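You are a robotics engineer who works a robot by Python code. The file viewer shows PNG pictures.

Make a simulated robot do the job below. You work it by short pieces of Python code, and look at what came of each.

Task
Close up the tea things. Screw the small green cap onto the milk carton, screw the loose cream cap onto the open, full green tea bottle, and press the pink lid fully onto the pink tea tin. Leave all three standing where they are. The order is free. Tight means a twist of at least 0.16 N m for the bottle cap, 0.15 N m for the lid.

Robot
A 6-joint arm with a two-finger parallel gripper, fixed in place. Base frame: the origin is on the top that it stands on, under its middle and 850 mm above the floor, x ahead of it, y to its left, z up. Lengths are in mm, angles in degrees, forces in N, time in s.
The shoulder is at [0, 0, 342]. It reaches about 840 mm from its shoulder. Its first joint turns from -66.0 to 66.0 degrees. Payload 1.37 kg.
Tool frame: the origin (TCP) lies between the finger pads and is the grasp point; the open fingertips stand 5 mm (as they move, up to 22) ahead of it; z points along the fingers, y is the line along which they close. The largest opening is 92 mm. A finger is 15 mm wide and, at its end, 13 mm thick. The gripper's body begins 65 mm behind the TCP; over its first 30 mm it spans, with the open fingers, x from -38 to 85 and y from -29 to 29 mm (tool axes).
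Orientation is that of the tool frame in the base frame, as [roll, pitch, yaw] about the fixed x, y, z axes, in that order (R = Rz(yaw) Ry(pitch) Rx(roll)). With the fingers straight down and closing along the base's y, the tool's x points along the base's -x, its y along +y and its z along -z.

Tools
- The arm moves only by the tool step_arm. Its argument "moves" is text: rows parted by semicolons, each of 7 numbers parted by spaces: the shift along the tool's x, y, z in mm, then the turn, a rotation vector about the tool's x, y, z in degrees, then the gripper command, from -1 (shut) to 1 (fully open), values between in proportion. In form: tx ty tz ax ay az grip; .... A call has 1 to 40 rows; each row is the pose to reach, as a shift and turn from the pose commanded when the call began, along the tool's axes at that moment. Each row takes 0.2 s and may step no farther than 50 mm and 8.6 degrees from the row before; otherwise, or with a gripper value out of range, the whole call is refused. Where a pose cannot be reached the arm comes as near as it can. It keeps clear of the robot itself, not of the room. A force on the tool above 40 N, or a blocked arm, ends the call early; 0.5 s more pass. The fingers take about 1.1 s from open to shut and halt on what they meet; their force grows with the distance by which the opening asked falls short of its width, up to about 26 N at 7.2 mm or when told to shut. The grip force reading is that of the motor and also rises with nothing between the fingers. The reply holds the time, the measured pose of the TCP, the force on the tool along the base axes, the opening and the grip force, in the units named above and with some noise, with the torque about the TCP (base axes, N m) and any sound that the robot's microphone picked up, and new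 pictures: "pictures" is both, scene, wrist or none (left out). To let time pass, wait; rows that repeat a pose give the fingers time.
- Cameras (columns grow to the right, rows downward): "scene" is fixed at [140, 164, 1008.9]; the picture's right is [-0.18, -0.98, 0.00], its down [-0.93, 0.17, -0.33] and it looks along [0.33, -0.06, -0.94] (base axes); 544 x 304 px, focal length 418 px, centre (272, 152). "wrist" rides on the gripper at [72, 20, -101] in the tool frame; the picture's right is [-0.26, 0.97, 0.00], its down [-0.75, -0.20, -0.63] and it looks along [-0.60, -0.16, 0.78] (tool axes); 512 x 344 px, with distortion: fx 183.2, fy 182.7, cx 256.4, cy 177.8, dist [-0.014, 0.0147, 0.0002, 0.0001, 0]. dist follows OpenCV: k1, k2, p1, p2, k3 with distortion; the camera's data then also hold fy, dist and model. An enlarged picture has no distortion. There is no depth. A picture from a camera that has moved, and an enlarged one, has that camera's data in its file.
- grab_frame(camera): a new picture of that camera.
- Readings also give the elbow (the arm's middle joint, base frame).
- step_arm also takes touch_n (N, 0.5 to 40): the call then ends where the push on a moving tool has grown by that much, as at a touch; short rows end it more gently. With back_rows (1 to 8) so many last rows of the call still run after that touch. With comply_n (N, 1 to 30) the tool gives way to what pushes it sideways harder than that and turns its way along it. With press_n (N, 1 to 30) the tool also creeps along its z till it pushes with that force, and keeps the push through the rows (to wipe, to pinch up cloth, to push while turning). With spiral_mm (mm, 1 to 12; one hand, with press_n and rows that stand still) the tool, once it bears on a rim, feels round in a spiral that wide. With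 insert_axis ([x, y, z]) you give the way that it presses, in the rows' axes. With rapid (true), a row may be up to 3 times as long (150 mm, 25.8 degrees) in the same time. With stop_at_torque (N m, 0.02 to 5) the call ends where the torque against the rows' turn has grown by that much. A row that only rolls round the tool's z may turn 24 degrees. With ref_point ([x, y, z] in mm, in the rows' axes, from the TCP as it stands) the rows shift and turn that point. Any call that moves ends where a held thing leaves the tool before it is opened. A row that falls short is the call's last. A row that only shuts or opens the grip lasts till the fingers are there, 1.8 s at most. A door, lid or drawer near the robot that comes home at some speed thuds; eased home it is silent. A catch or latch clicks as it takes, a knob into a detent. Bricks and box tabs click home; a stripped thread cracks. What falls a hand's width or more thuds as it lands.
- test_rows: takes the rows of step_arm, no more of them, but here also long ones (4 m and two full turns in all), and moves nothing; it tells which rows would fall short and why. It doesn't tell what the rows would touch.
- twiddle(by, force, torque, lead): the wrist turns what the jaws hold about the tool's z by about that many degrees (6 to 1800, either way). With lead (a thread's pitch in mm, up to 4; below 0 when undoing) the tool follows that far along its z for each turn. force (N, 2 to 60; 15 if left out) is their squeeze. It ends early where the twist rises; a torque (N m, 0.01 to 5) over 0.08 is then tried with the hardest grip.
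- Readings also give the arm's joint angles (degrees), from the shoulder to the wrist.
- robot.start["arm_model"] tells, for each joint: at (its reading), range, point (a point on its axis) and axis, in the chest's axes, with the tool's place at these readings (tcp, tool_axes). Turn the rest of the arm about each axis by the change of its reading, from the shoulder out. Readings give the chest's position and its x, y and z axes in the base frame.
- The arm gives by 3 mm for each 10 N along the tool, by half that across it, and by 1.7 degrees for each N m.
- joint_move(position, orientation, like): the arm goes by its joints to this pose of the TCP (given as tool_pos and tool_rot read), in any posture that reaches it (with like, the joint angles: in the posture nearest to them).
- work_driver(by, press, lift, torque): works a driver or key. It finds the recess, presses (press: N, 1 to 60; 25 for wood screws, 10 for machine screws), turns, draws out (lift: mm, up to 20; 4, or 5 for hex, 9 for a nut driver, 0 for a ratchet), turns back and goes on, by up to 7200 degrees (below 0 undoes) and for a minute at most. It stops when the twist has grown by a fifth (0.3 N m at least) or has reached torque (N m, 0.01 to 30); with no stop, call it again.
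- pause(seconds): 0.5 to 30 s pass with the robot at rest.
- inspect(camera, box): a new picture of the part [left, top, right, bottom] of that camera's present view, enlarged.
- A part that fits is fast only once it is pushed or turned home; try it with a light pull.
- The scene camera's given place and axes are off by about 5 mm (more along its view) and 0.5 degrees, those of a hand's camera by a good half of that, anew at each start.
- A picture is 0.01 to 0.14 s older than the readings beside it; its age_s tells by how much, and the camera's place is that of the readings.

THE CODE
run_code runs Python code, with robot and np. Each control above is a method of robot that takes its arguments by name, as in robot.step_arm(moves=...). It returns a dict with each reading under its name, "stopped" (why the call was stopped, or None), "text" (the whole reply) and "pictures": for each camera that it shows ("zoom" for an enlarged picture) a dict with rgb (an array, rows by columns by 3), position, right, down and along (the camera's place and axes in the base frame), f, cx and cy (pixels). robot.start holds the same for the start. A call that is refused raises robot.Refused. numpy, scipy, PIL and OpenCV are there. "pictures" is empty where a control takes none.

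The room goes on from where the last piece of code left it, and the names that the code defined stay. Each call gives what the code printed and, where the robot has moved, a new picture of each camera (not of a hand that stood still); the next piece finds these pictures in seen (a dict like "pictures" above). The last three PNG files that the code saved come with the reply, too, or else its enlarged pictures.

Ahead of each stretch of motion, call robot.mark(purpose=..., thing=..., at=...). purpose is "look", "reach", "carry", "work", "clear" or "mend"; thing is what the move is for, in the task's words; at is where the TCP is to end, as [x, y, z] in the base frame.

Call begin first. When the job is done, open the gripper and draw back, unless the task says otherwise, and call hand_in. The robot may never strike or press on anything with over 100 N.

Request:
begin()

```text
The code runs in /workdir/runs/start0.
clock: 0.0
tool_pos: [375.2, -181.8, 399.9]
tool_rot: [-180.0, 0.0, 179.9]
force: [-0.4, -0.8, 0.3]
moment: [-0.02, -0.01, 0.0]
grip_width: 92.0
gripper_force: 0.0
joint angles: [25.9, 19.0, 0.0, 93.1, 0.0, 67.9, -25.9]
elbow: [129.4, -64.9, 672.8]
chest position: [0.5, 0.4, 342.1]
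chest axes: [[1.0, 0.0, 0.0], [0.0, 1.0, 0.0], [0.0, 0.0, 1.0]]
at 0 s; pictures: scene, wrist
```

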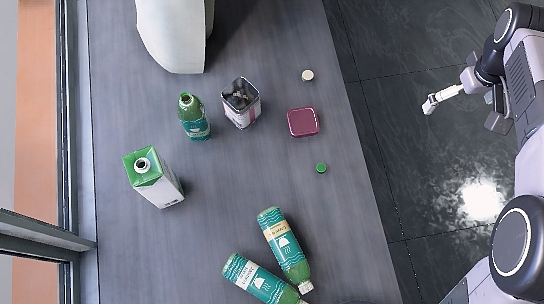

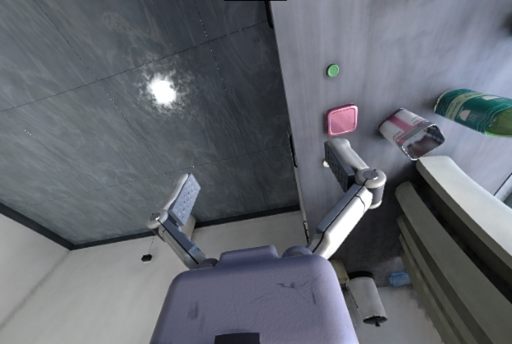

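```python
import json
print({k:v for k,v in robot.start.items() if k!='pictures'})
for k,p in robot.start['pictures'].items(): print(k,{a:b for a,b in p.items() if a!='rgb'})
from PIL import Image
def save(p,n,s=1):
    im=Image.fromarray(np.asarray(p['rgb']).astype(np.uint8))
    if s!=1: im=im.resize((int(im.width*s),int(im.height*s)),Image.LANCZOS)
    im.save(n)
r=robot.inspect(camera='scene',box=[100,40,360,230])
print({a:b for a,b in r['pictures']['zoom'].items() if a!='rgb'}, r['pictures']['zoom']['rgb'].shape)
save(robot.start['pictures']['scene'],'a.png',2.5)
save(r['pictures']['zoom'],'b.png')
save(robot.start['pictures']['wrist'],'c.png',2.5)
```

```text
{'stopped': None, 'text': 'clock: 0.0\ntool_pos: [375.2, -181.8, 399.9]\ntool_rot: [-180.0, 0.0, 179.9]\nforce: [-0.4, -0.8, 0.3]\nmoment: [-0.02, -0.01, 0.0]\ngrip_width: 92.0\ngripper_force: 0.0\njoint angles: [25.9, 19.0, 0.0, 93.1, 0.0, 67.9, -25.9]\nelbow: [129.4, -64.9, 672.8]\nchest position: [0.5, 0.4, 342.1]\nchest axes: [[1.0, 0.0, 0.0], [0.0, 1.0, 0.0], [0.0, 0.0, 1.0]]', 'clock': 0.0, 'tool_pos': [375.2, -181.8, 399.9], 'tool_rot': [-180.0, 0.0, 179.9], 'force': [-0.4, -0.8, 0.3], 'moment': [-0.02, -0.01, 0.0], 'grip_width': 92.0, 'gripper_force': 0.0, 'joint angles': [25.9, 19.0, 0.0, 93.1, 0.0, 67.9, -25.9], 'elbow': [129.4, -64.9, 672.8], 'chest position': [0.5, 0.4, 342.1], 'chest axes': [[1.0, 0.0, 0.0], [0.0, 1.0, 0.0], [0.0, 0.0, 1.0]], 'arm_model': {'at': [25.88, 18.97, 0.0, 93.11, 0.0, 67.91, -25.9], 'range': [[-64.0, 64.0], [-84.0, 118.0], [0.0, 0.0], [2.0, 147.0], [-164.0, 164.0], [-115.0, 115.0], [-172.0, 172.0]], 'point': [[0.0, 0.0, -122.0], [0.0, 0.0, 0.0], [31.4, -15.3, 101.7], [130.7, -63.4, 329.0], [216.2, -104.9, 323.4], [375.8, -182.4, 251.5], [375.8, -182.4, 183.5]], 'axis': [[0.0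, 0.0, -1.0], [0.4365, 0.8997, 0.0], [0.0, 0.0, 0.0], [0.4365, 0.8997, 0.0], [0.8337, -0.4045, -0.3759], [0.4365, 0.8997, -0.0001], [0.0002, -0.0002, -1.0]], 'slides': [False, False, False, False, False, False, False], 'tcp': [375.9, -182.4, 57.5], 'tool_axes': [[-1.0, -0.0003, -0.0002], [-0.0003, 1.0, -0.0002], [0.0002, -0.0002, -1.0]]}}
scene {'position': array([ 140. ,  164. , 1008.9]), 'right': array([-0.1777, -0.9841,  0.    ]), 'down': array([-0.9285,  0.1677, -0.3313]), 'along': array([ 0.326 , -0.0589, -0.9435]), 'f': 417.6, 'cx': 272.0, 'cy': 152.0, 'age_s': 0.013}
wrist {'position': array([ 304.3, -163.3,  500.9]), 'right': array([ 0.2617,  0.9651, -0.0013]), 'down': array([ 0.7532, -0.2034,  0.6255]), 'along': array([ 0.6034, -0.1647, -0.7802]), 'f': 183.2, 'cx': 256.4, 'cy': 177.8, 'fy': 182.7, 'dist': array([-0.014 ,  0.0147,  0.0002,  0.0001,  0.    ]), 'model': 'radial', 'age_s': 0.029}
{'position': array([ 140. ,  164. , 1008.9]), 'right': array([-0.1777, -0.9841,  0.    ]), 'down': array([-0.9285,  0.1677, -0.3313]), 'along': array([ 0.326 , -0.0589, -0.9435]), 'f': 668.2, 'cx': 339.2, 'cy': 179.2, 'age_s': 0.013} (304, 544, 3)
at 0 s; pictures: a.png, b.png, c.png
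```

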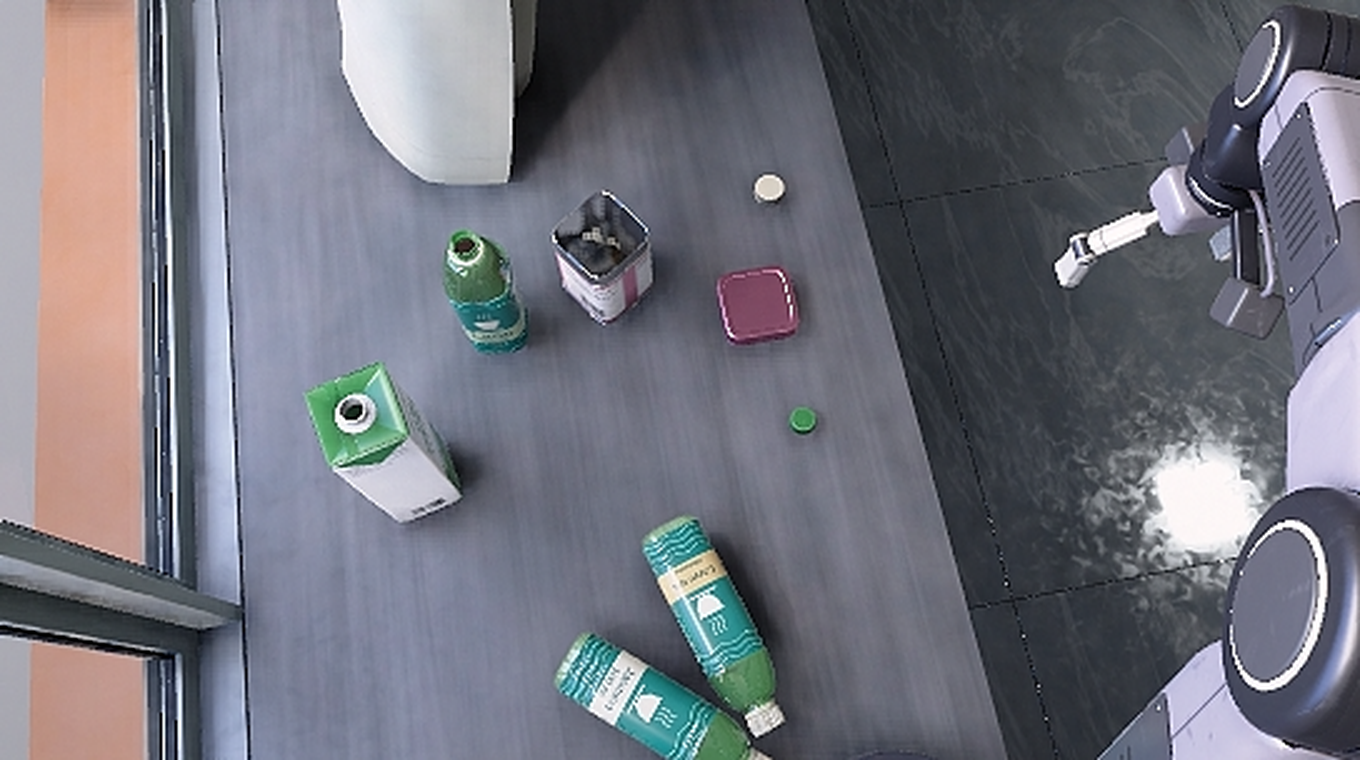

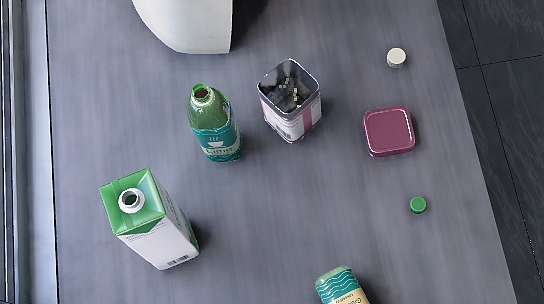

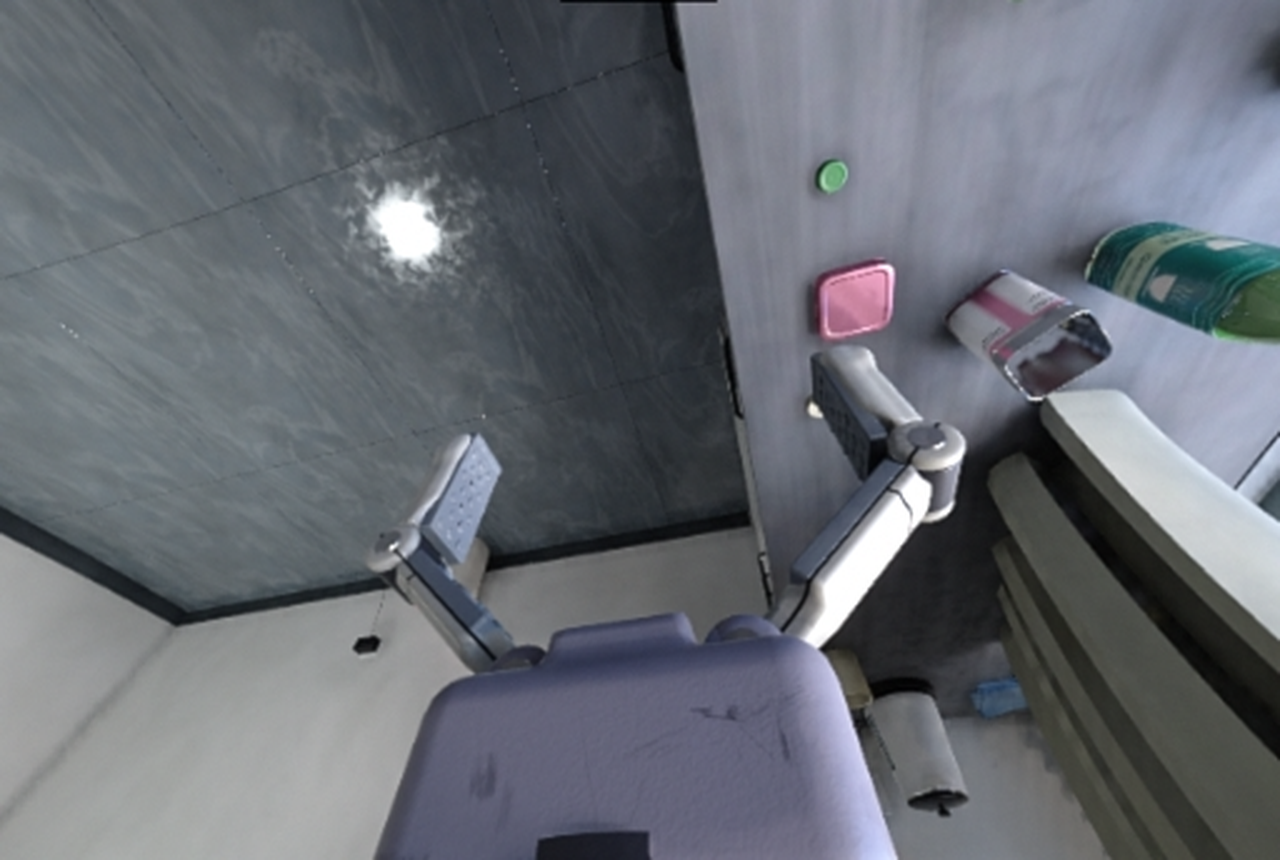

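```python
Z={}
def zoom(cam,cx,cy,w,name=None):
    h=w*304/544 if cam=='scene' else w*344/512
    r=robot.inspect(camera=cam,box=[int(round(cx-w/2)),int(round(cy-h/2)),int(round(cx+w/2)),int(round(cy+h/2))])
    p=r['pictures']['zoom']
    if name:
        Z[name]=p; save(p,name+'.png',2)
    return p
zoom('scene',153,177,136,'carton')
zoom('scene',195,116,100,'bottle')
zoom('scene',241,103,110,'tin')
for k in Z: print(k,Z[k]['f'],Z[k]['cx'],Z[k]['cy'])
```

```text
carton 1670.5 748.0 52.0
bottle 2267.1 690.0 347.4
tin 2047.7 424.0 392.3
at 0 s; pictures: carton.png, bottle.png, tin.png
```

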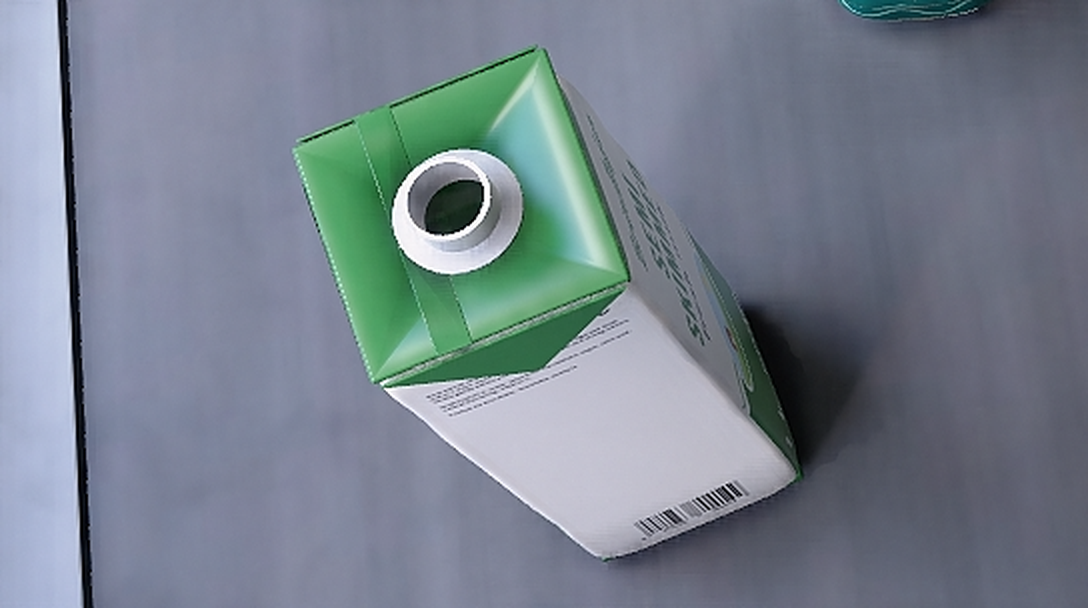

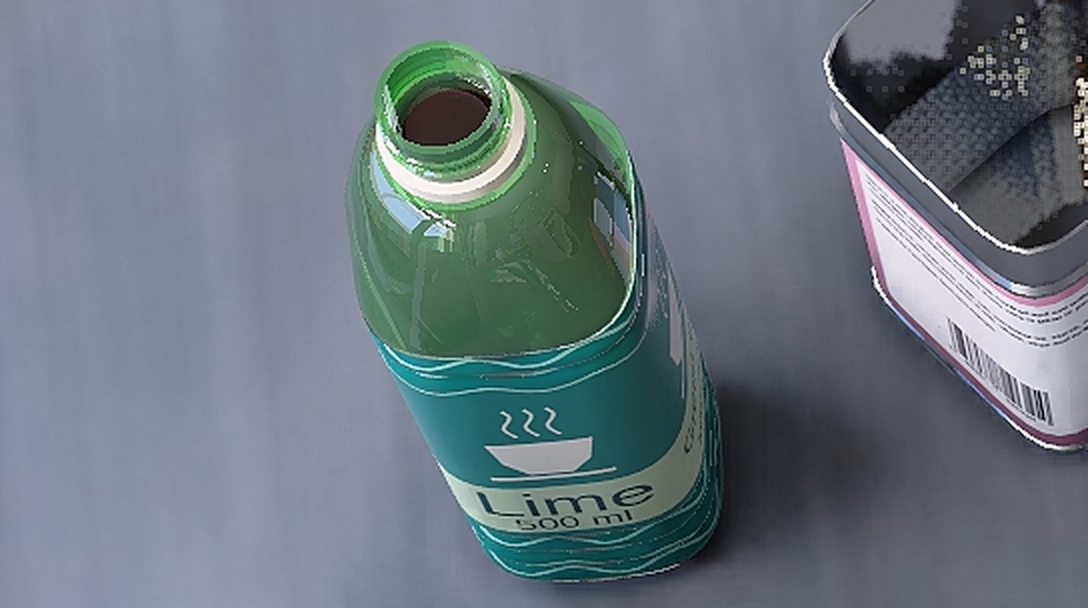

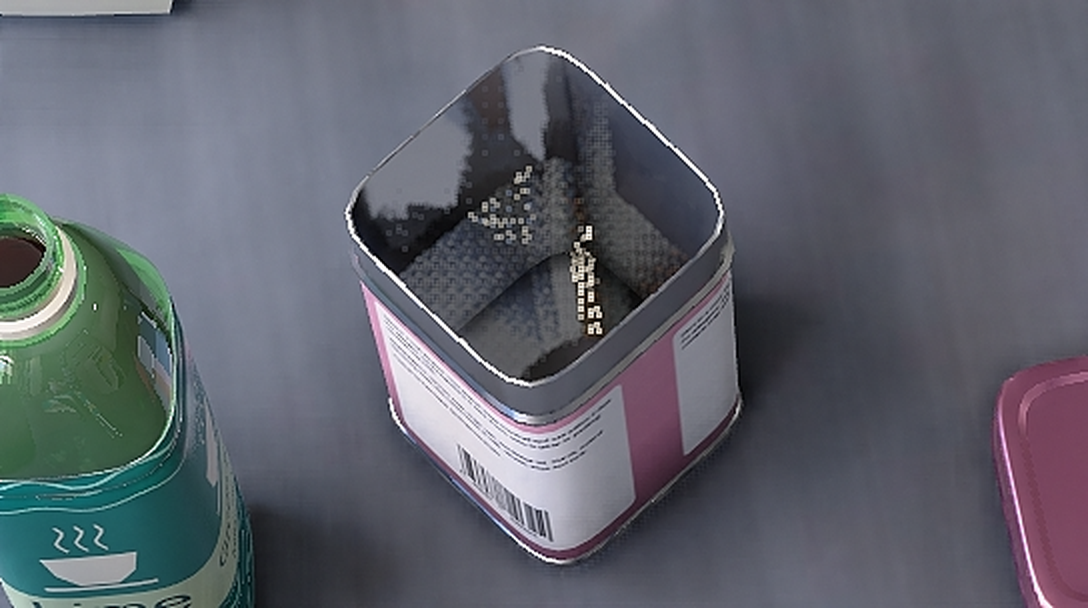

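```python
zoom('scene',303,122,90,'lid')
zoom('scene',307,76,90,'cream')
zoom('scene',321,168,90,'green')
for k in Z: print(k,Z[k]['f'],Z[k]['cx'],Z[k]['cy'])
```

```text
carton 1670.5 748.0 52.0
bottle 2267.1 690.0 347.4
tin 2047.7 424.0 392.3
lid 2524.3 84.6 333.3
cream 2524.3 60.4 611.4
green 2524.3 -24.2 55.3
at 0 s; pictures: lid.png, cream.png, green.png
```

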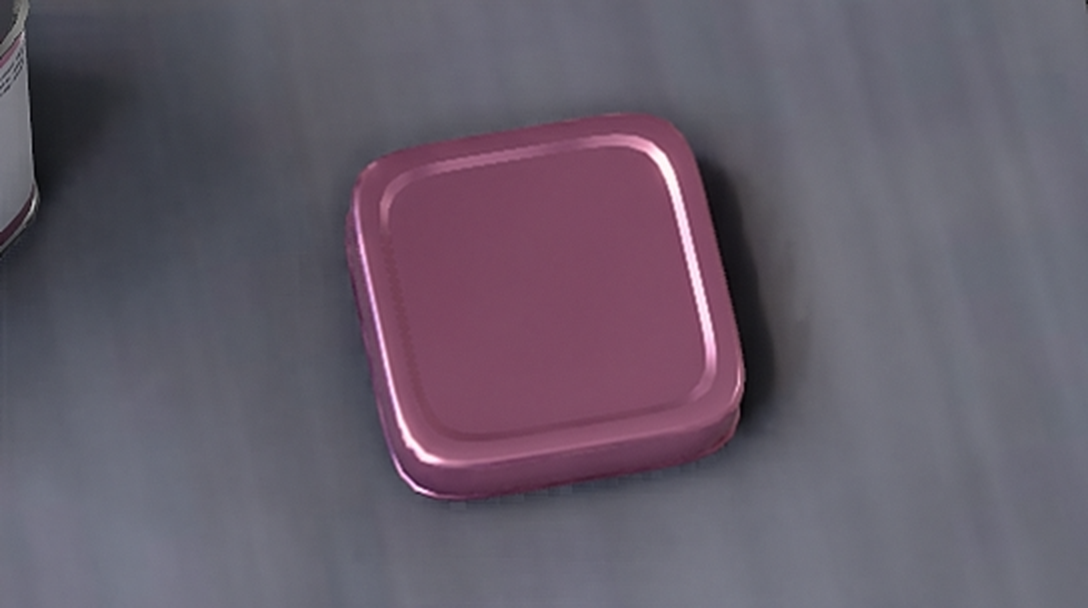

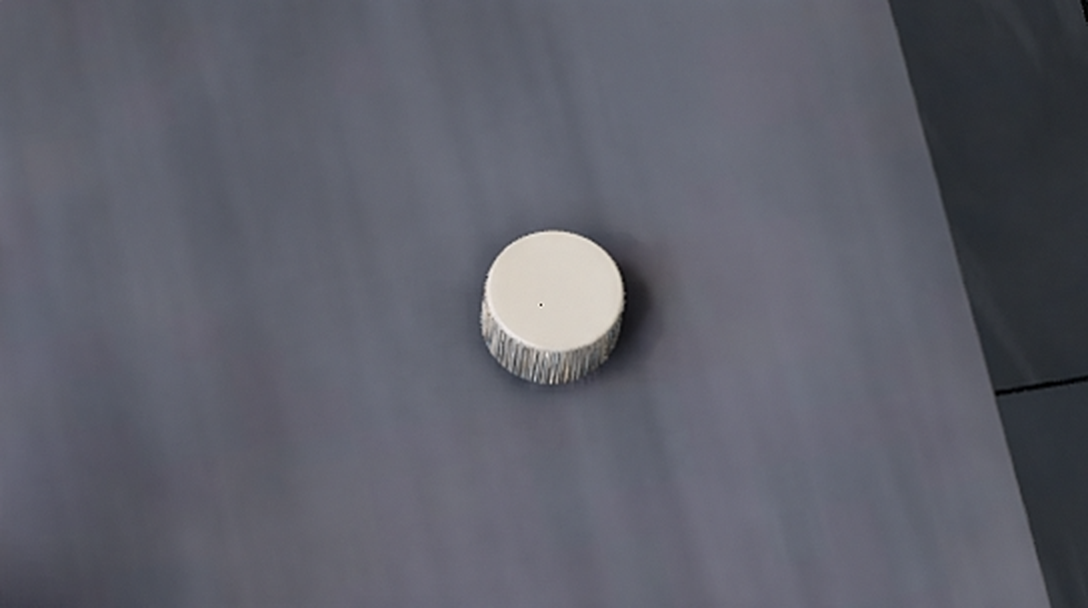

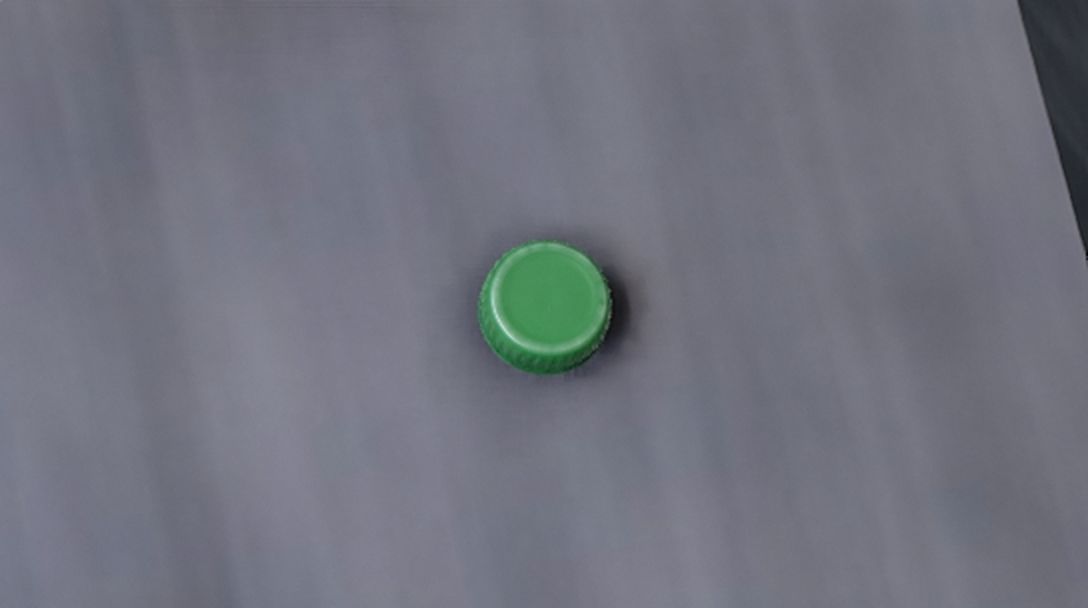

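```python
zoom('wrist',340,96,130,'w_lid')
zoom('wrist',412,133,100,'w_tin')
zoom('wrist',450,110,120,'w_bot')
for k in Z: print(k,{a:b for a,b in Z[k].items() if a!='rgb'},Z[k]['rgb'].shape)
```

```text
carton {'position': array([ 140. ,  164. , 1008.9]), 'right': array([-0.1777, -0.9841,  0.    ]), 'down': array([-0.9285,  0.1677, -0.3313]), 'along': array([ 0.326 , -0.0589, -0.9435]), 'f': 1670.5, 'cx': 748.0, 'cy': 52.0, 'age_s': 0.013} (304, 544, 3)
bottle {'position': array([ 140. ,  164. , 1008.9]), 'right': array([-0.1777, -0.9841,  0.    ]), 'down': array([-0.9285,  0.1677, -0.3313]), 'along': array([ 0.326 , -0.0589, -0.9435]), 'f': 2267.1, 'cx': 690.0, 'cy': 347.4, 'age_s': 0.013} (304, 544, 3)
tin {'position': array([ 140. ,  164. , 1008.9]), 'right': array([-0.1777, -0.9841,  0.    ]), 'down': array([-0.9285,  0.1677, -0.3313]), 'along': array([ 0.326 , -0.0589, -0.9435]), 'f': 2047.7, 'cx': 424.0, 'cy': 392.3, 'age_s': 0.013} (304, 544, 3)
lid {'position': array([ 140. ,  164. , 1008.9]), 'right': array([-0.1777, -0.9841,  0.    ]), 'down': array([-0.9285,  0.1677, -0.3313]), 'along': array([ 0.326 , -0.0589, -0.9435]), 'f': 2524.3, 'cx': 84.6, 'cy': 333.3, 'age_s': 0.013} (304, 544, 3)
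cream {'position': array([ 140. ,  164. , 1008.9]), 'right': array([-0.1777, -0.9841,  0.    ]), 'down': array([-0.9285,  0.1677, -0.3313]), 'along': array([ 0.326 , -0.0589, -0.9435]), 'f': 2524.3, 'cx': 60.4, 'cy': 611.4, 'age_s': 0.013} (304, 544, 3)
green {'position': array([ 140. ,  164. , 1008.9]), 'right': array([-0.1777, -0.9841,  0.    ]), 'down': array([-0.9285,  0.1677, -0.3313]), 'along': array([ 0.326 , -0.0589, -0.9435]), 'f': 2524.3, 'cx': -24.2, 'cy': 55.3, 'age_s': 0.013} (304, 544, 3)
w_lid {'position': array([ 304.3, -163.3,  500.9]), 'right': array([ 0.2617,  0.9651, -0.0013]), 'down': array([ 0.7532, -0.2034,  0.6255]), 'along': array([ 0.6034, -0.1647, -0.7802]), 'f': 713.5, 'cx': -70.3, 'cy': 493.1, 'age_s': 0.029} (346, 512, 3)
w_tin {'position': array([ 304.3, -163.3,  500.9]), 'right': array([ 0.2617,  0.9651, -0.0013]), 'down': array([ 0.7532, -0.2034,  0.6255]), 'along': array([ 0.6034, -0.1647, -0.7802]), 'f': 924.2, 'cx': -526.7, 'cy': 400.1, 'age_s': 0.029} (346, 512, 3)
w_bot {'position': array([ 304.3, -163.3,  500.9]), 'right': array([ 0.2617,  0.9651, -0.0013]), 'down': array([ 0.7532, -0.2034,  0.6255]), 'along': array([ 0.6034, -0.1647, -0.7802]), 'f': 781.9, 'cx': -557.5, 'cy': 461.7, 'age_s': 0.029} (346, 512, 3)
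at 0 s; pictures: w_lid.png, w_tin.png, w_bot.png
```

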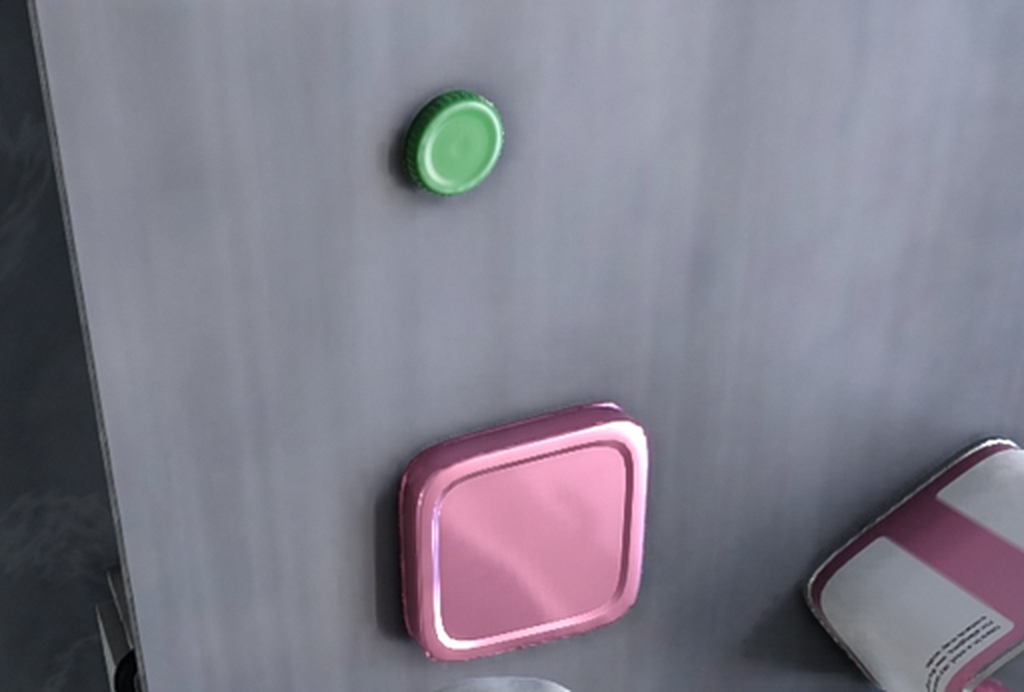

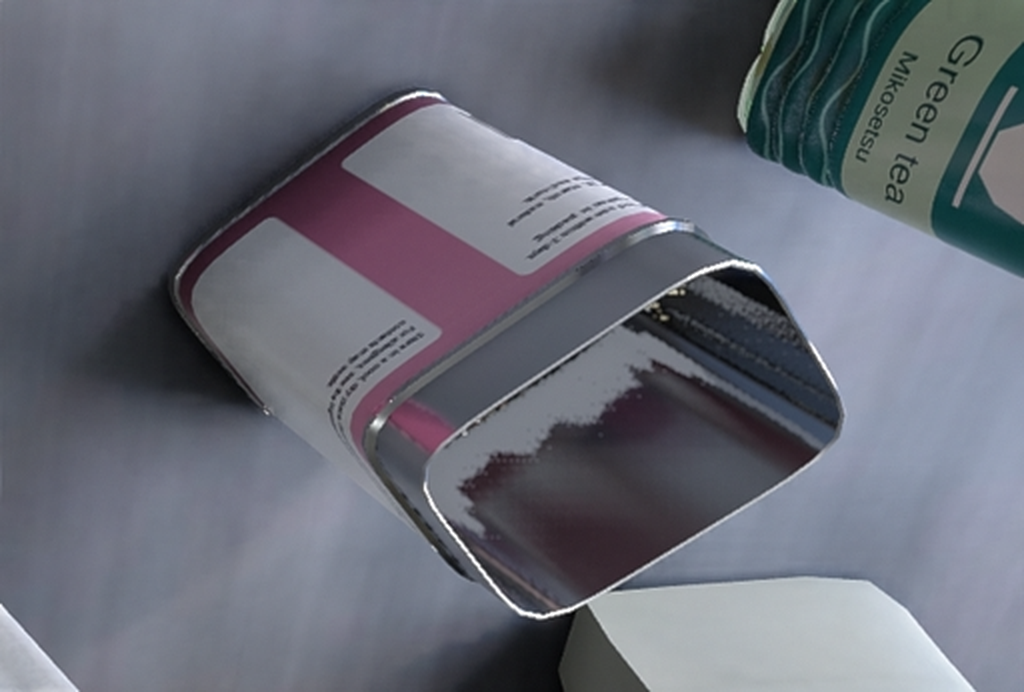

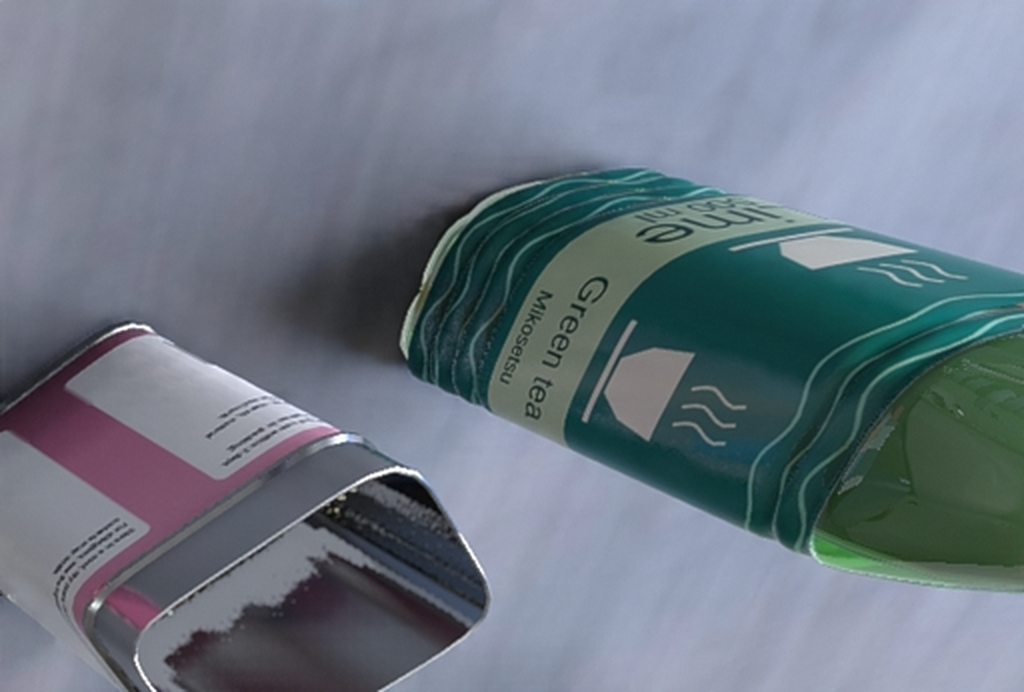

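```python
import cv2
def ray(p,u,v,s=2):
    # u,v in saved (x s) picture
    u=(u+0.5)/s-0.5+0.5; v=(v+0.5)/s-0.5+0.5
    x=(u-p['cx'])/p['f']; y=(v-p['cy'])/p.get('fy',p['f'])
    if 'dist' in p:
        K=np.eye(3); q=cv2.undistortPoints(np.array([[[x,y]]],float),K,np.array(p['dist']))[0,0]; x,y=q
    d=np.array(p['along'])+x*np.array(p['right'])+y*np.array(p['down'])
    return np.array(p['position'],float),d/np.linalg.norm(d)
def onz(p,u,v,z,s=2):
    o,d=ray(p,u,v,s); return o+d*(z-o[2])/d[2]
def tri(*rs):
    A=np.zeros((3,3));b=np.zeros(3)
    for o,d in rs:
        M=np.eye(3)-np.outer(d,d);A+=M;b+=M@o
    x=np.linalg.solve(A,b)
    return x.round(1),[round(float(np.linalg.norm(np.cross(x-o,d))),1) for o,d in rs]
def proj(p,X,s=2):
    X=np.atleast_2d(np.array(X,float))-p['position']
    z=X@p['along']; x=X@p['right']/z; y=X@p['down']/z
    if 'dist' in p:
        k1,k2,p1,p2,k3=p['dist']; r2=x*x+y*y; m=1+k1*r2+k2*r2*r2+k3*r2**3
        x,y=x*m+2*p1*x*y+p2*(r2+2*x*x), y*m+p1*(r2+2*y*y)+2*p2*x*y
    u=x*p['f']+p['cx']; v=y*p.get('fy',p['f'])+p['cy']
    return np.c_[u*s-0.5,v*s-0.5]
np.set_printoptions(suppress=True,precision=2,linewidth=150)
print('green',tri(ray(Z['green'],549,297),ray(Z['w_lid'],459,148)))
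print('lid',tri(ray(Z['lid'],550,285),ray(Z['w_lid'],533,543)))
print('cream',onz(Z['cream'],555,290,17),onz(Z['cream'],486,290,17),onz(Z['cream'],624,290,17))
print('green dia',onz(Z['green'],479,312,0),onz(Z['green'],612,312,0))
print('tin corners')
print(tri(ray(Z['tin'],527,384),ray(Z['w_tin'],745,263)))
print(tri(ray(Z['tin'],723,212),ray(Z['w_tin'],427,475)))
print(tri(ray(Z['tin'],543,47),ray(Z['w_tin'],537,616)))
print(tri(ray(Z['tin'],348,214),ray(Z['w_tin'],840,432)))
print('tin bottom',tri(ray(Z['tin'],562,562),ray(Z['w_tin'],428,93)),tri(ray(Z['tin'],742,408),ray(Z['w_tin'],174,282)))
print('carton base',onz(Z['carton'],604,559,0),onz(Z['carton'],802,477,0))
for z in (170,180,190,200,210):
    print(z,[onz(Z['carton'],u,v,z)[:2] for u,v in [(374,382),(630,281),(542,46),(294,147),(448,196)]])
print('bottle base',onz(Z['bottle'],505,570,0),onz(Z['bottle'],590,582,0),onz(Z['bottle'],700,555,0),onz(Z['bottle'],724,480,0))
for z in (170,180,190,200,210):
    print(z,onz(Z['bottle'],440,96,z),np.linalg.norm(onz(Z['bottle'],378,96,z)-onz(Z['bottle'],503,96,z)))
S=robot.start['pictures']['scene']
print('big thing',onz(S,510,183,0,2.5),onz(S,420,183,0,2.5))
print(tri(ray(S,510,183,2.5),ray(robot.start['pictures']['wrist'],1047,397,2.5)),tri(ray(S,425,182,2.5),ray(robot.start['pictures']['wrist'],1117,391,2.5)))
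```

```text
green (array([419.4, -11.5,  18.1]), [1.0, 1.0])
lid (array([546.3,   8.7,  27.7]), [2.3, 2.3])
cream [682.04 -32.29  17.  ] [684.77 -17.17  17.  ] [679.31 -47.41  17.  ]
green dia [425.02   0.45   0.  ] [420.08 -26.89   0.  ]
tin corners
(array([558.3, 166. , 120.8]), [1.4, 1.4])
(array([596.2, 112.3, 119.8]), [0.7, 0.7])
(array([648.7, 148.5, 117.8]), [1.6, 1.6])
(array([611.1, 201.9, 118.6]), [1.9, 1.9])
tin bottom (array([556.6, 164.8,  13.7]), [1.3, 1.3]) (array([594.9, 110.4,  10.1]), [0.0, 0.0])
carton base [391.88 395.19   0.  ] [406.58 332.87   0.  ]
170 [array([406.28, 410.56]), array([421.67, 342.89]), array([491.28, 359.97]), array([474.4 , 427.04]), array([453.49, 387.92])]
180 [array([403.11, 407.62]), array([418.32, 340.75]), array([487.09, 357.63]), array([470.41, 423.9 ]), array([449.75, 385.25])]
190 [array([399.94, 404.68]), array([414.96, 338.62]), array([482.91, 355.3 ]), array([466.43, 420.77]), array([446.02, 382.58])]
200 [array([396.76, 401.74]), array([411.6 , 336.49]), array([478.72, 352.96]), array([462.44, 417.63]), array([442.28, 379.91])]
210 [array([393.59, 398.8 ]), array([408.24, 334.36]), array([474.53, 350.62]), array([458.46, 414.5 ]), array([438.54, 377.24])]
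bottle base [556.47 300.37   0.  ] [549.84 280.82  -0.  ] [552.02 254.18   0.  ] [570.13 246.03   0.  ]
170 [592.5  278.57 170.  ] 25.70323417295116
180 [587.1 277.2 180. ] 25.396842062175836
190 [581.71 275.83 190.  ] 25.09044995140032
200 [576.32 274.47 200.  ] 24.784057840624858
210 [570.92 273.1  210.  ] 24.47766572984942
big thing [746.4  243.36   0.  ] [763.94 340.5    0.  ]
(array([733.9, 241.6,  21.3]), [0.3, 0.3]) (array([759.4, 333.7,   7.6]), [0.1, 0.1])
at 0 s; pictures: none, as the robot has not moved
```

```python
zoom('scene',170,56,200,'big')
zoom('wrist',412,240,200,'w_big')
zoom('scene',110,230,220,'win')
```

```text
at 0 s; pictures: big.png, w_big.png, win.png
```

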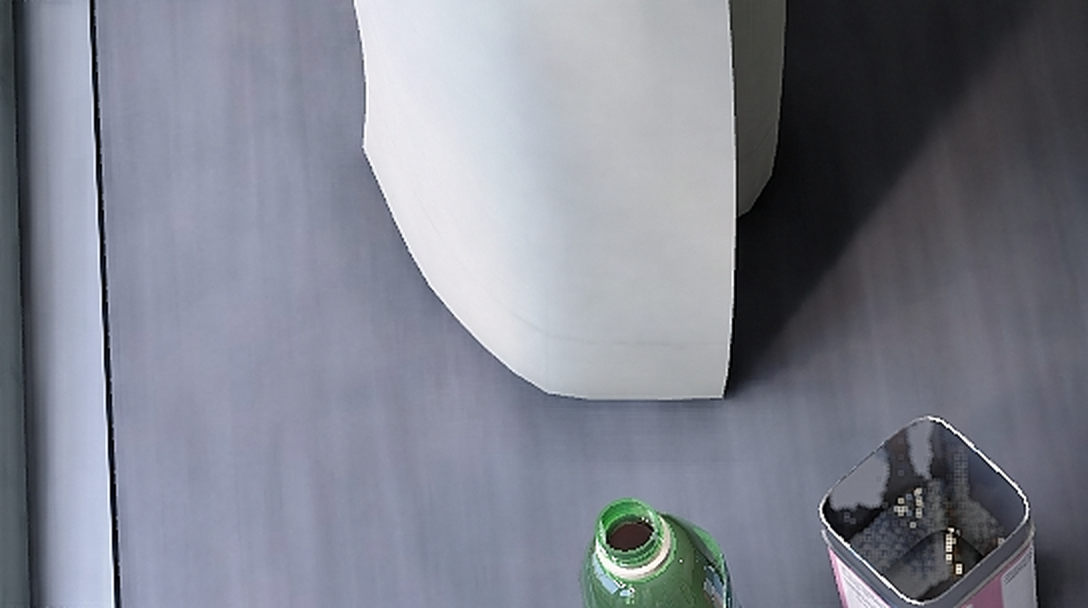

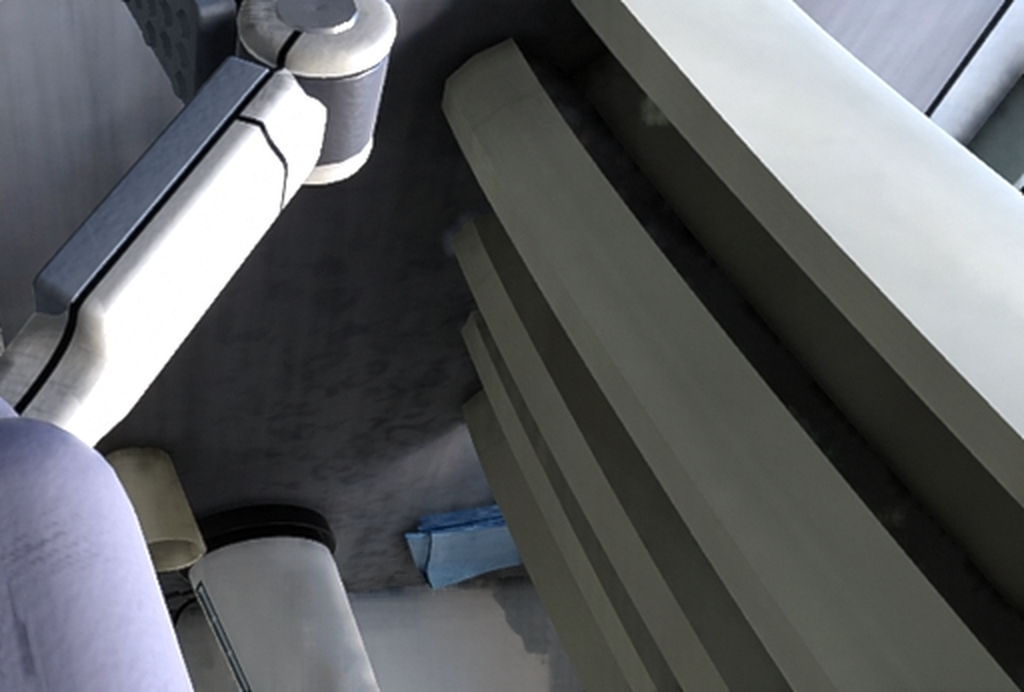

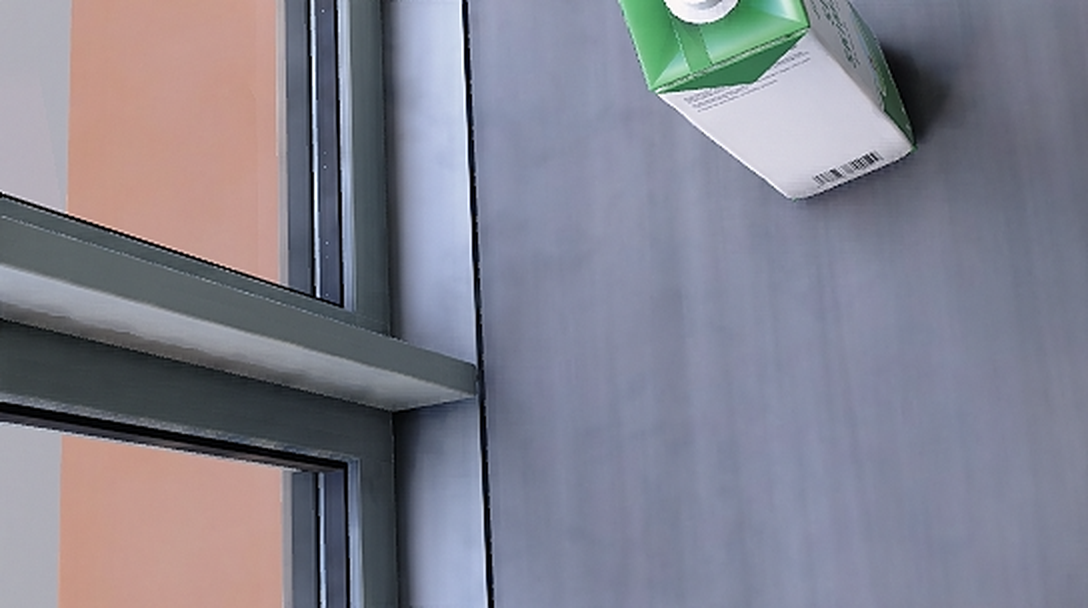

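```python
from scipy.spatial.transform import Rotation as Ro, Slerp
from scipy.interpolate import CubicSpline, PchipInterpolator
for i in range(3):
    r=robot.grab_frame(camera='wrist'); print({k:v for k,v in r.items() if k not in('pictures','text')}, r['pictures']['wrist']['position'])
def Rdown(psi):  # psi: turn about base z from the default fingers-down pose
    return Ro.from_euler('z',psi,degrees=True).as_matrix()@np.diag([-1.,1,-1])
def Rof(r): return Ro.from_euler('xyz',r['tool_rot'],degrees=True).as_matrix()
def psi_of(R):
    return np.degrees(np.arctan2(-R[1,0],-R[0,0]))
C={'p':np.array(robot.start['tool_pos'],float),'R':Rof(robot.start),'psi':-0.1,'g':1.0}
def gw(w): return w/46.-1
def row(p,R,g):
    d=C['R'].T@(np.array(p)-C['p']); rv=Ro.from_matrix(C['R'].T@R).as_rotvec(degrees=True)
    return d,rv,g
def fmt(rows): return '; '.join(' '.join('%.3f'%x for x in list(d)+list(rv)+[g]) for d,rv,g in rows)
t=robot.test_rows(moves=fmt([row([420,-12,100],Rdown(90),0),row([420,-12,22],Rdown(90),0),row([420,100,290],Rdown(140),0),row([440,378,260],Rdown(179),0),row([440,378,220],Rdown(200),0)]))
print(t['text'])
t=robot.test_rows(moves=fmt([row([682,-32,100],Rdown(90),0),row([682,-32,22],Rdown(90),0),row([640,100,290],Rdown(140),0),row([580,275,260],Rdown(179),0),row([580,275,200],Rdown(185),0)]))
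print(t['text'])
```

```text
{'stopped': None, 'taken': ''} [ 304.3 -163.3  500.9]
{'stopped': None, 'taken': ''} [ 304.3 -163.3  500.9]
{'stopped': None, 'taken': ''} [ 304.3 -163.3  500.9]
would fall short: row 5 (row 5: joint 6 at its end (1 is at the shoulder); short by 4.0 mm and 27.0 degrees; another posture of the arm reaches the last pose)
would fall short: row 1, 2, 3, 4, 5 (row 1: the arm is stretched; short by 61.0 mm and 12.0 degrees; another posture of the arm reaches the last pose)
at 0 s; pictures: scene, wrist
```

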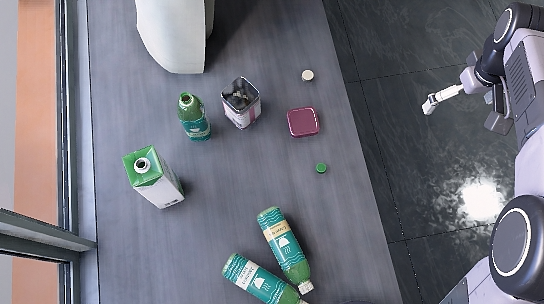

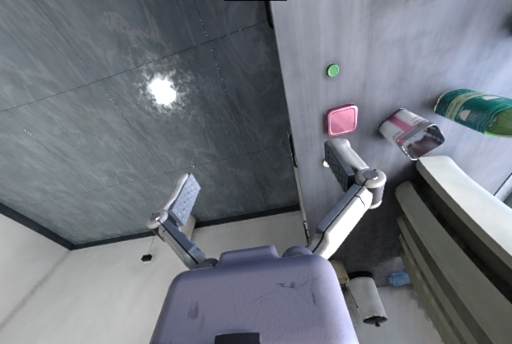

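```python
def Rlean(psi,lean):
    # lean>0: fingers point toward the tool's -x side (away from the hand camera); closing axis stays level
    return Ro.from_euler('z',psi,degrees=True).as_matrix()@Ro.from_euler('y',-lean,degrees=True).as_matrix()@np.diag([-1.,1,-1])
print(Rlean(0,20)[:,2])
def test(ps): return robot.test_rows(moves=fmt([row(p,R,0) for p,R in ps]))['text']
az=np.radians(25.4)
for rad in (620,630,635,638,641,644,648):
    print(rad,test([([450,200,300],Rdown(25)),([rad*np.cos(az),rad*np.sin(az),205],Rdown(25))]))
for lean in (12,15,18,20,22,25):
    print(lean,test([([600,-32,150],Rlean(-3,lean)),([682,-32,24],Rlean(-3,lean))]))
def wristdist(p,R): return np.linalg.norm(np.array(p)-194*R[:,2]-[0,0,342])
for lean in (12,15,18,20,22,25): print(lean,wristdist([682,-32,24],Rlean(-3,lean)))
```

```text
[ 0.34  0.   -0.94]
620 every row is in reach
630 every row is in reach
635 every row is in reach
638 every row is in reach
641 every row is in reach
644 every row is in reach
648 would fall short: row 2 (row 2: the arm is stretched; short by 8.0 mm and 0.0 degrees; no clear posture reaches the last pose from here; it does with the tool turned by [28.0, -10.0, 0.0] degrees about the base axes)
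12 would fall short: row 2 (row 2: the arm is stretched; short by 17.0 mm and 0.0 degrees; no clear posture reaches the last pose from here; it does with the tool turned by [-2.0, -30.0, 0.0] degrees about the base axes)
15 would fall short: row 2 (row 2: the arm is stretched; short by 4.0 mm and 0.0 degrees; no clear posture reaches the last pose from here; it does with the tool turned by [-2.0, -30.0, 0.0] degrees about the base axes)
18 every row is in reach
20 every row is in reach
22 every row is in reach
25 every row is in reach
12 655.0906603839508
15 645.8840653836243
18 636.9484010998591
20 631.1598452258754
22 625.5188872915257
25 617.3582498038229
at 0 s; pictures: scene, wrist
```

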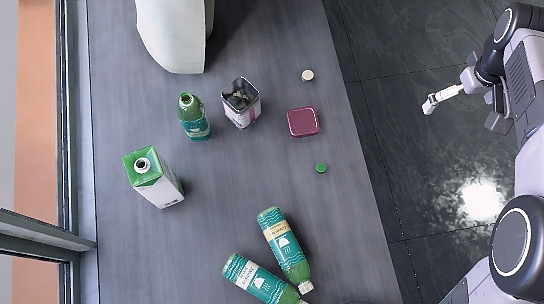

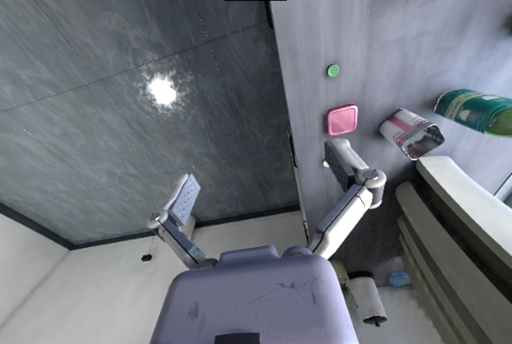

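```python
LOG=[]
C['lean']=0.
def unwrap_rows(rows):
    out=[];prev=np.zeros(3)
    for d,rv,g in rows:
        a=np.linalg.norm(rv)
        ax=rv/a if a>1e-6 else (prev/max(np.linalg.norm(prev),1e-9))
        c=[ax*(a+360*k) for k in(-2,-1,0,1)]
        rv=min(c,key=lambda x:np.linalg.norm(x-prev)); prev=rv; out.append((d,rv,g))
    return out
def plan(wps,vmax=42,wmax=8.2,ramp=2.5,minrows=2):
    # wps: list of (x,y,z,psi,lean,g); one smooth path from the commanded pose
    P=np.array([list(C['p'])+[C['psi'],C['lean'],C['g']]]+[list(w) for w in wps],float)
    cost=lambda D: np.maximum(np.linalg.norm(D[:,:3],axis=1)/vmax,np.linalg.norm(D[:,3:5],axis=1)/wmax)+1e-6
    t=np.r_[0,np.cumsum(cost(np.diff(P,axis=0)))]
    f=PchipInterpolator(t,P,axis=0)
    Q=f(np.linspace(0,t[-1],600)); s=np.r_[0,np.cumsum(cost(np.diff(Q,axis=0)))]
    n=max(minrows,int(np.ceil(s[-1])))
    while True:
        k=np.arange(n)+0.5; v=np.minimum(1,np.minimum(k,n-k)/ramp+0.1)
        if v.sum()>=s[-1]: break
        n+=1
    ss=np.cumsum(v)/v.sum()*s[-1]
    return np.array([np.interp(ss,s,Q[:,j]) for j in range(6)]).T
def rows_of(Q): return unwrap_rows([row(q[:3],Rlean(q[3],q[4]),float(np.clip(q[5],-1,1))) for q in Q])
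def run(Q,**kw):
    r=robot.step_arm(moves=fmt(rows_of(Q)),**kw); LOG.append(r)
    q=Q[-1]; C.update(p=np.array(q[:3],float),psi=q[3],lean=q[4],g=q[5],R=Rlean(q[3],q[4]))
    print(len(Q),'rows; cmd',np.round(q,2)); print(r['text']); return r
def go(wps,**kw):
    pk={k:kw.pop(k) for k in('vmax','wmax','ramp','minrows') if k in kw}
    return run(plan(wps,**pk),**kw)
robot.mark(purpose='reach',thing='small green cap',at=[420,-12,24])
r=go([(414,-40,190,70,0,gw(56)),(420,-12,75,90,0,gw(50))])
```

```text
14 rows; cmd [420.   -12.    75.    90.     0.     0.09]
clock: 3.2
tool_pos: [420.8, -9.5, 73.6]
tool_rot: [179.9, 0.0, -89.8]
force: [-0.5, -0.1, -0.6]
moment: [-0.02, -0.02, 0.05]
grip_width: 50.3
gripper_force: 0.1
joint angles: [1.3, 54.0, 0.0, 108.5, 0.1, 17.6, -91.5]
elbow: [307.1, -8.9, 528.5]
joints allow a turn about the tool's z of: [260.0, -80.0]
chest position: [0.5, 0.4, 342.1]
chest axes: [[1.0, 0.0, 0.0], [0.0, 1.0, 0.0], [0.0, 0.0, 1.0]]
at 3 s; pictures: scene, wrist
```

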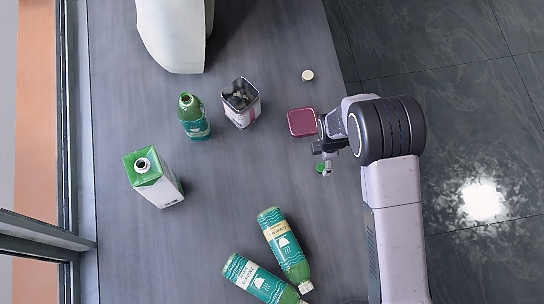

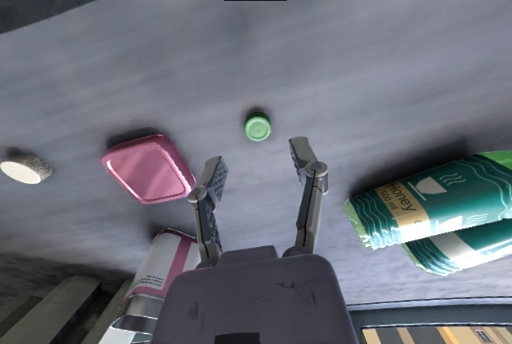

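```python
print(seen['wrist']['position'])
zoom('wrist',262,150,150,'w1_green')
zoom('wrist',148,168,130,'w1_lid')
zoom('wrist',45,168,90,'w1_cream')
for k in ('w1_green','w1_lid','w1_cream'): print(k,{a:b for a,b in Z[k].items() if a!='rgb'})
Z['w1']=seen['wrist']; Z['s1']=seen['scene']
def camtool(p,r):
    R=Rof(r); return R.T@(p['position']-r['tool_pos']), R.T@np.c_[p['right'],p['down'],p['along']]
with np.printoptions(precision=4):
    print(camtool(robot.start['pictures']['wrist'],robot.start)); print(camtool(seen['wrist'],r))
AM=robot.start['arm_model']
def fk(j):
    p=np.array(AM['tcp'],float); R=np.array(AM['tool_axes']).T
    for i in range(6,-1,-1):
        ax=np.array(AM['axis'][i]); 
        if np.linalg.norm(ax)<.5: continue
        Q=Ro.from_rotvec(ax/np.linalg.norm(ax)*np.radians(j[i]-AM['at'][i])).as_matrix()
        p=Q@(p-AM['point'][i])+AM['point'][i]; R=Q@R
    return p+[0,0,342],R
print(fk(r['joint angles'])[0])
```

```text
[401.2 -81.9 175.8]
w1_green {'position': array([401.2, -81.9, 175.8]), 'right': array([-0.97,  0.26,  0.  ]), 'down': array([0.2 , 0.75, 0.62]), 'along': array([ 0.16,  0.6 , -0.78]), 'f': 623.7, 'cx': 236.8, 'cy': 268.0, 'age_s': 0.027}
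w1_lid {'position': array([401.2, -81.9, 175.8]), 'right': array([-0.97,  0.26,  0.  ]), 'down': array([0.2 , 0.75, 0.62]), 'along': array([ 0.16,  0.6 , -0.78]), 'f': 714.9, 'cx': 679.1, 'cy': 211.2, 'age_s': 0.027}
w1_cream {'position': array([401.2, -81.9, 175.8]), 'right': array([-0.97,  0.26,  0.  ]), 'down': array([0.2 , 0.75, 0.62]), 'along': array([ 0.16,  0.6 , -0.78]), 'f': 1052.2, 'cx': 1452.7, 'cy': 229.3, 'age_s': 0.027}
(array([  70.9322,   18.3762, -101.    ]), array([[-0.26  , -0.7536, -0.6037],
       [ 0.9656, -0.2021, -0.1636],
       [ 0.0013, -0.6255,  0.7802]]))
(array([  72.3311,   20.0309, -102.1652]), array([[-0.2613, -0.7536, -0.6031],
       [ 0.9653, -0.2039, -0.1635],
       [ 0.0002, -0.6249,  0.7807]]))
[421.19  -9.46  74.64]
at 3 s; pictures: w1_green.png, w1_lid.png, w1_cream.png
```

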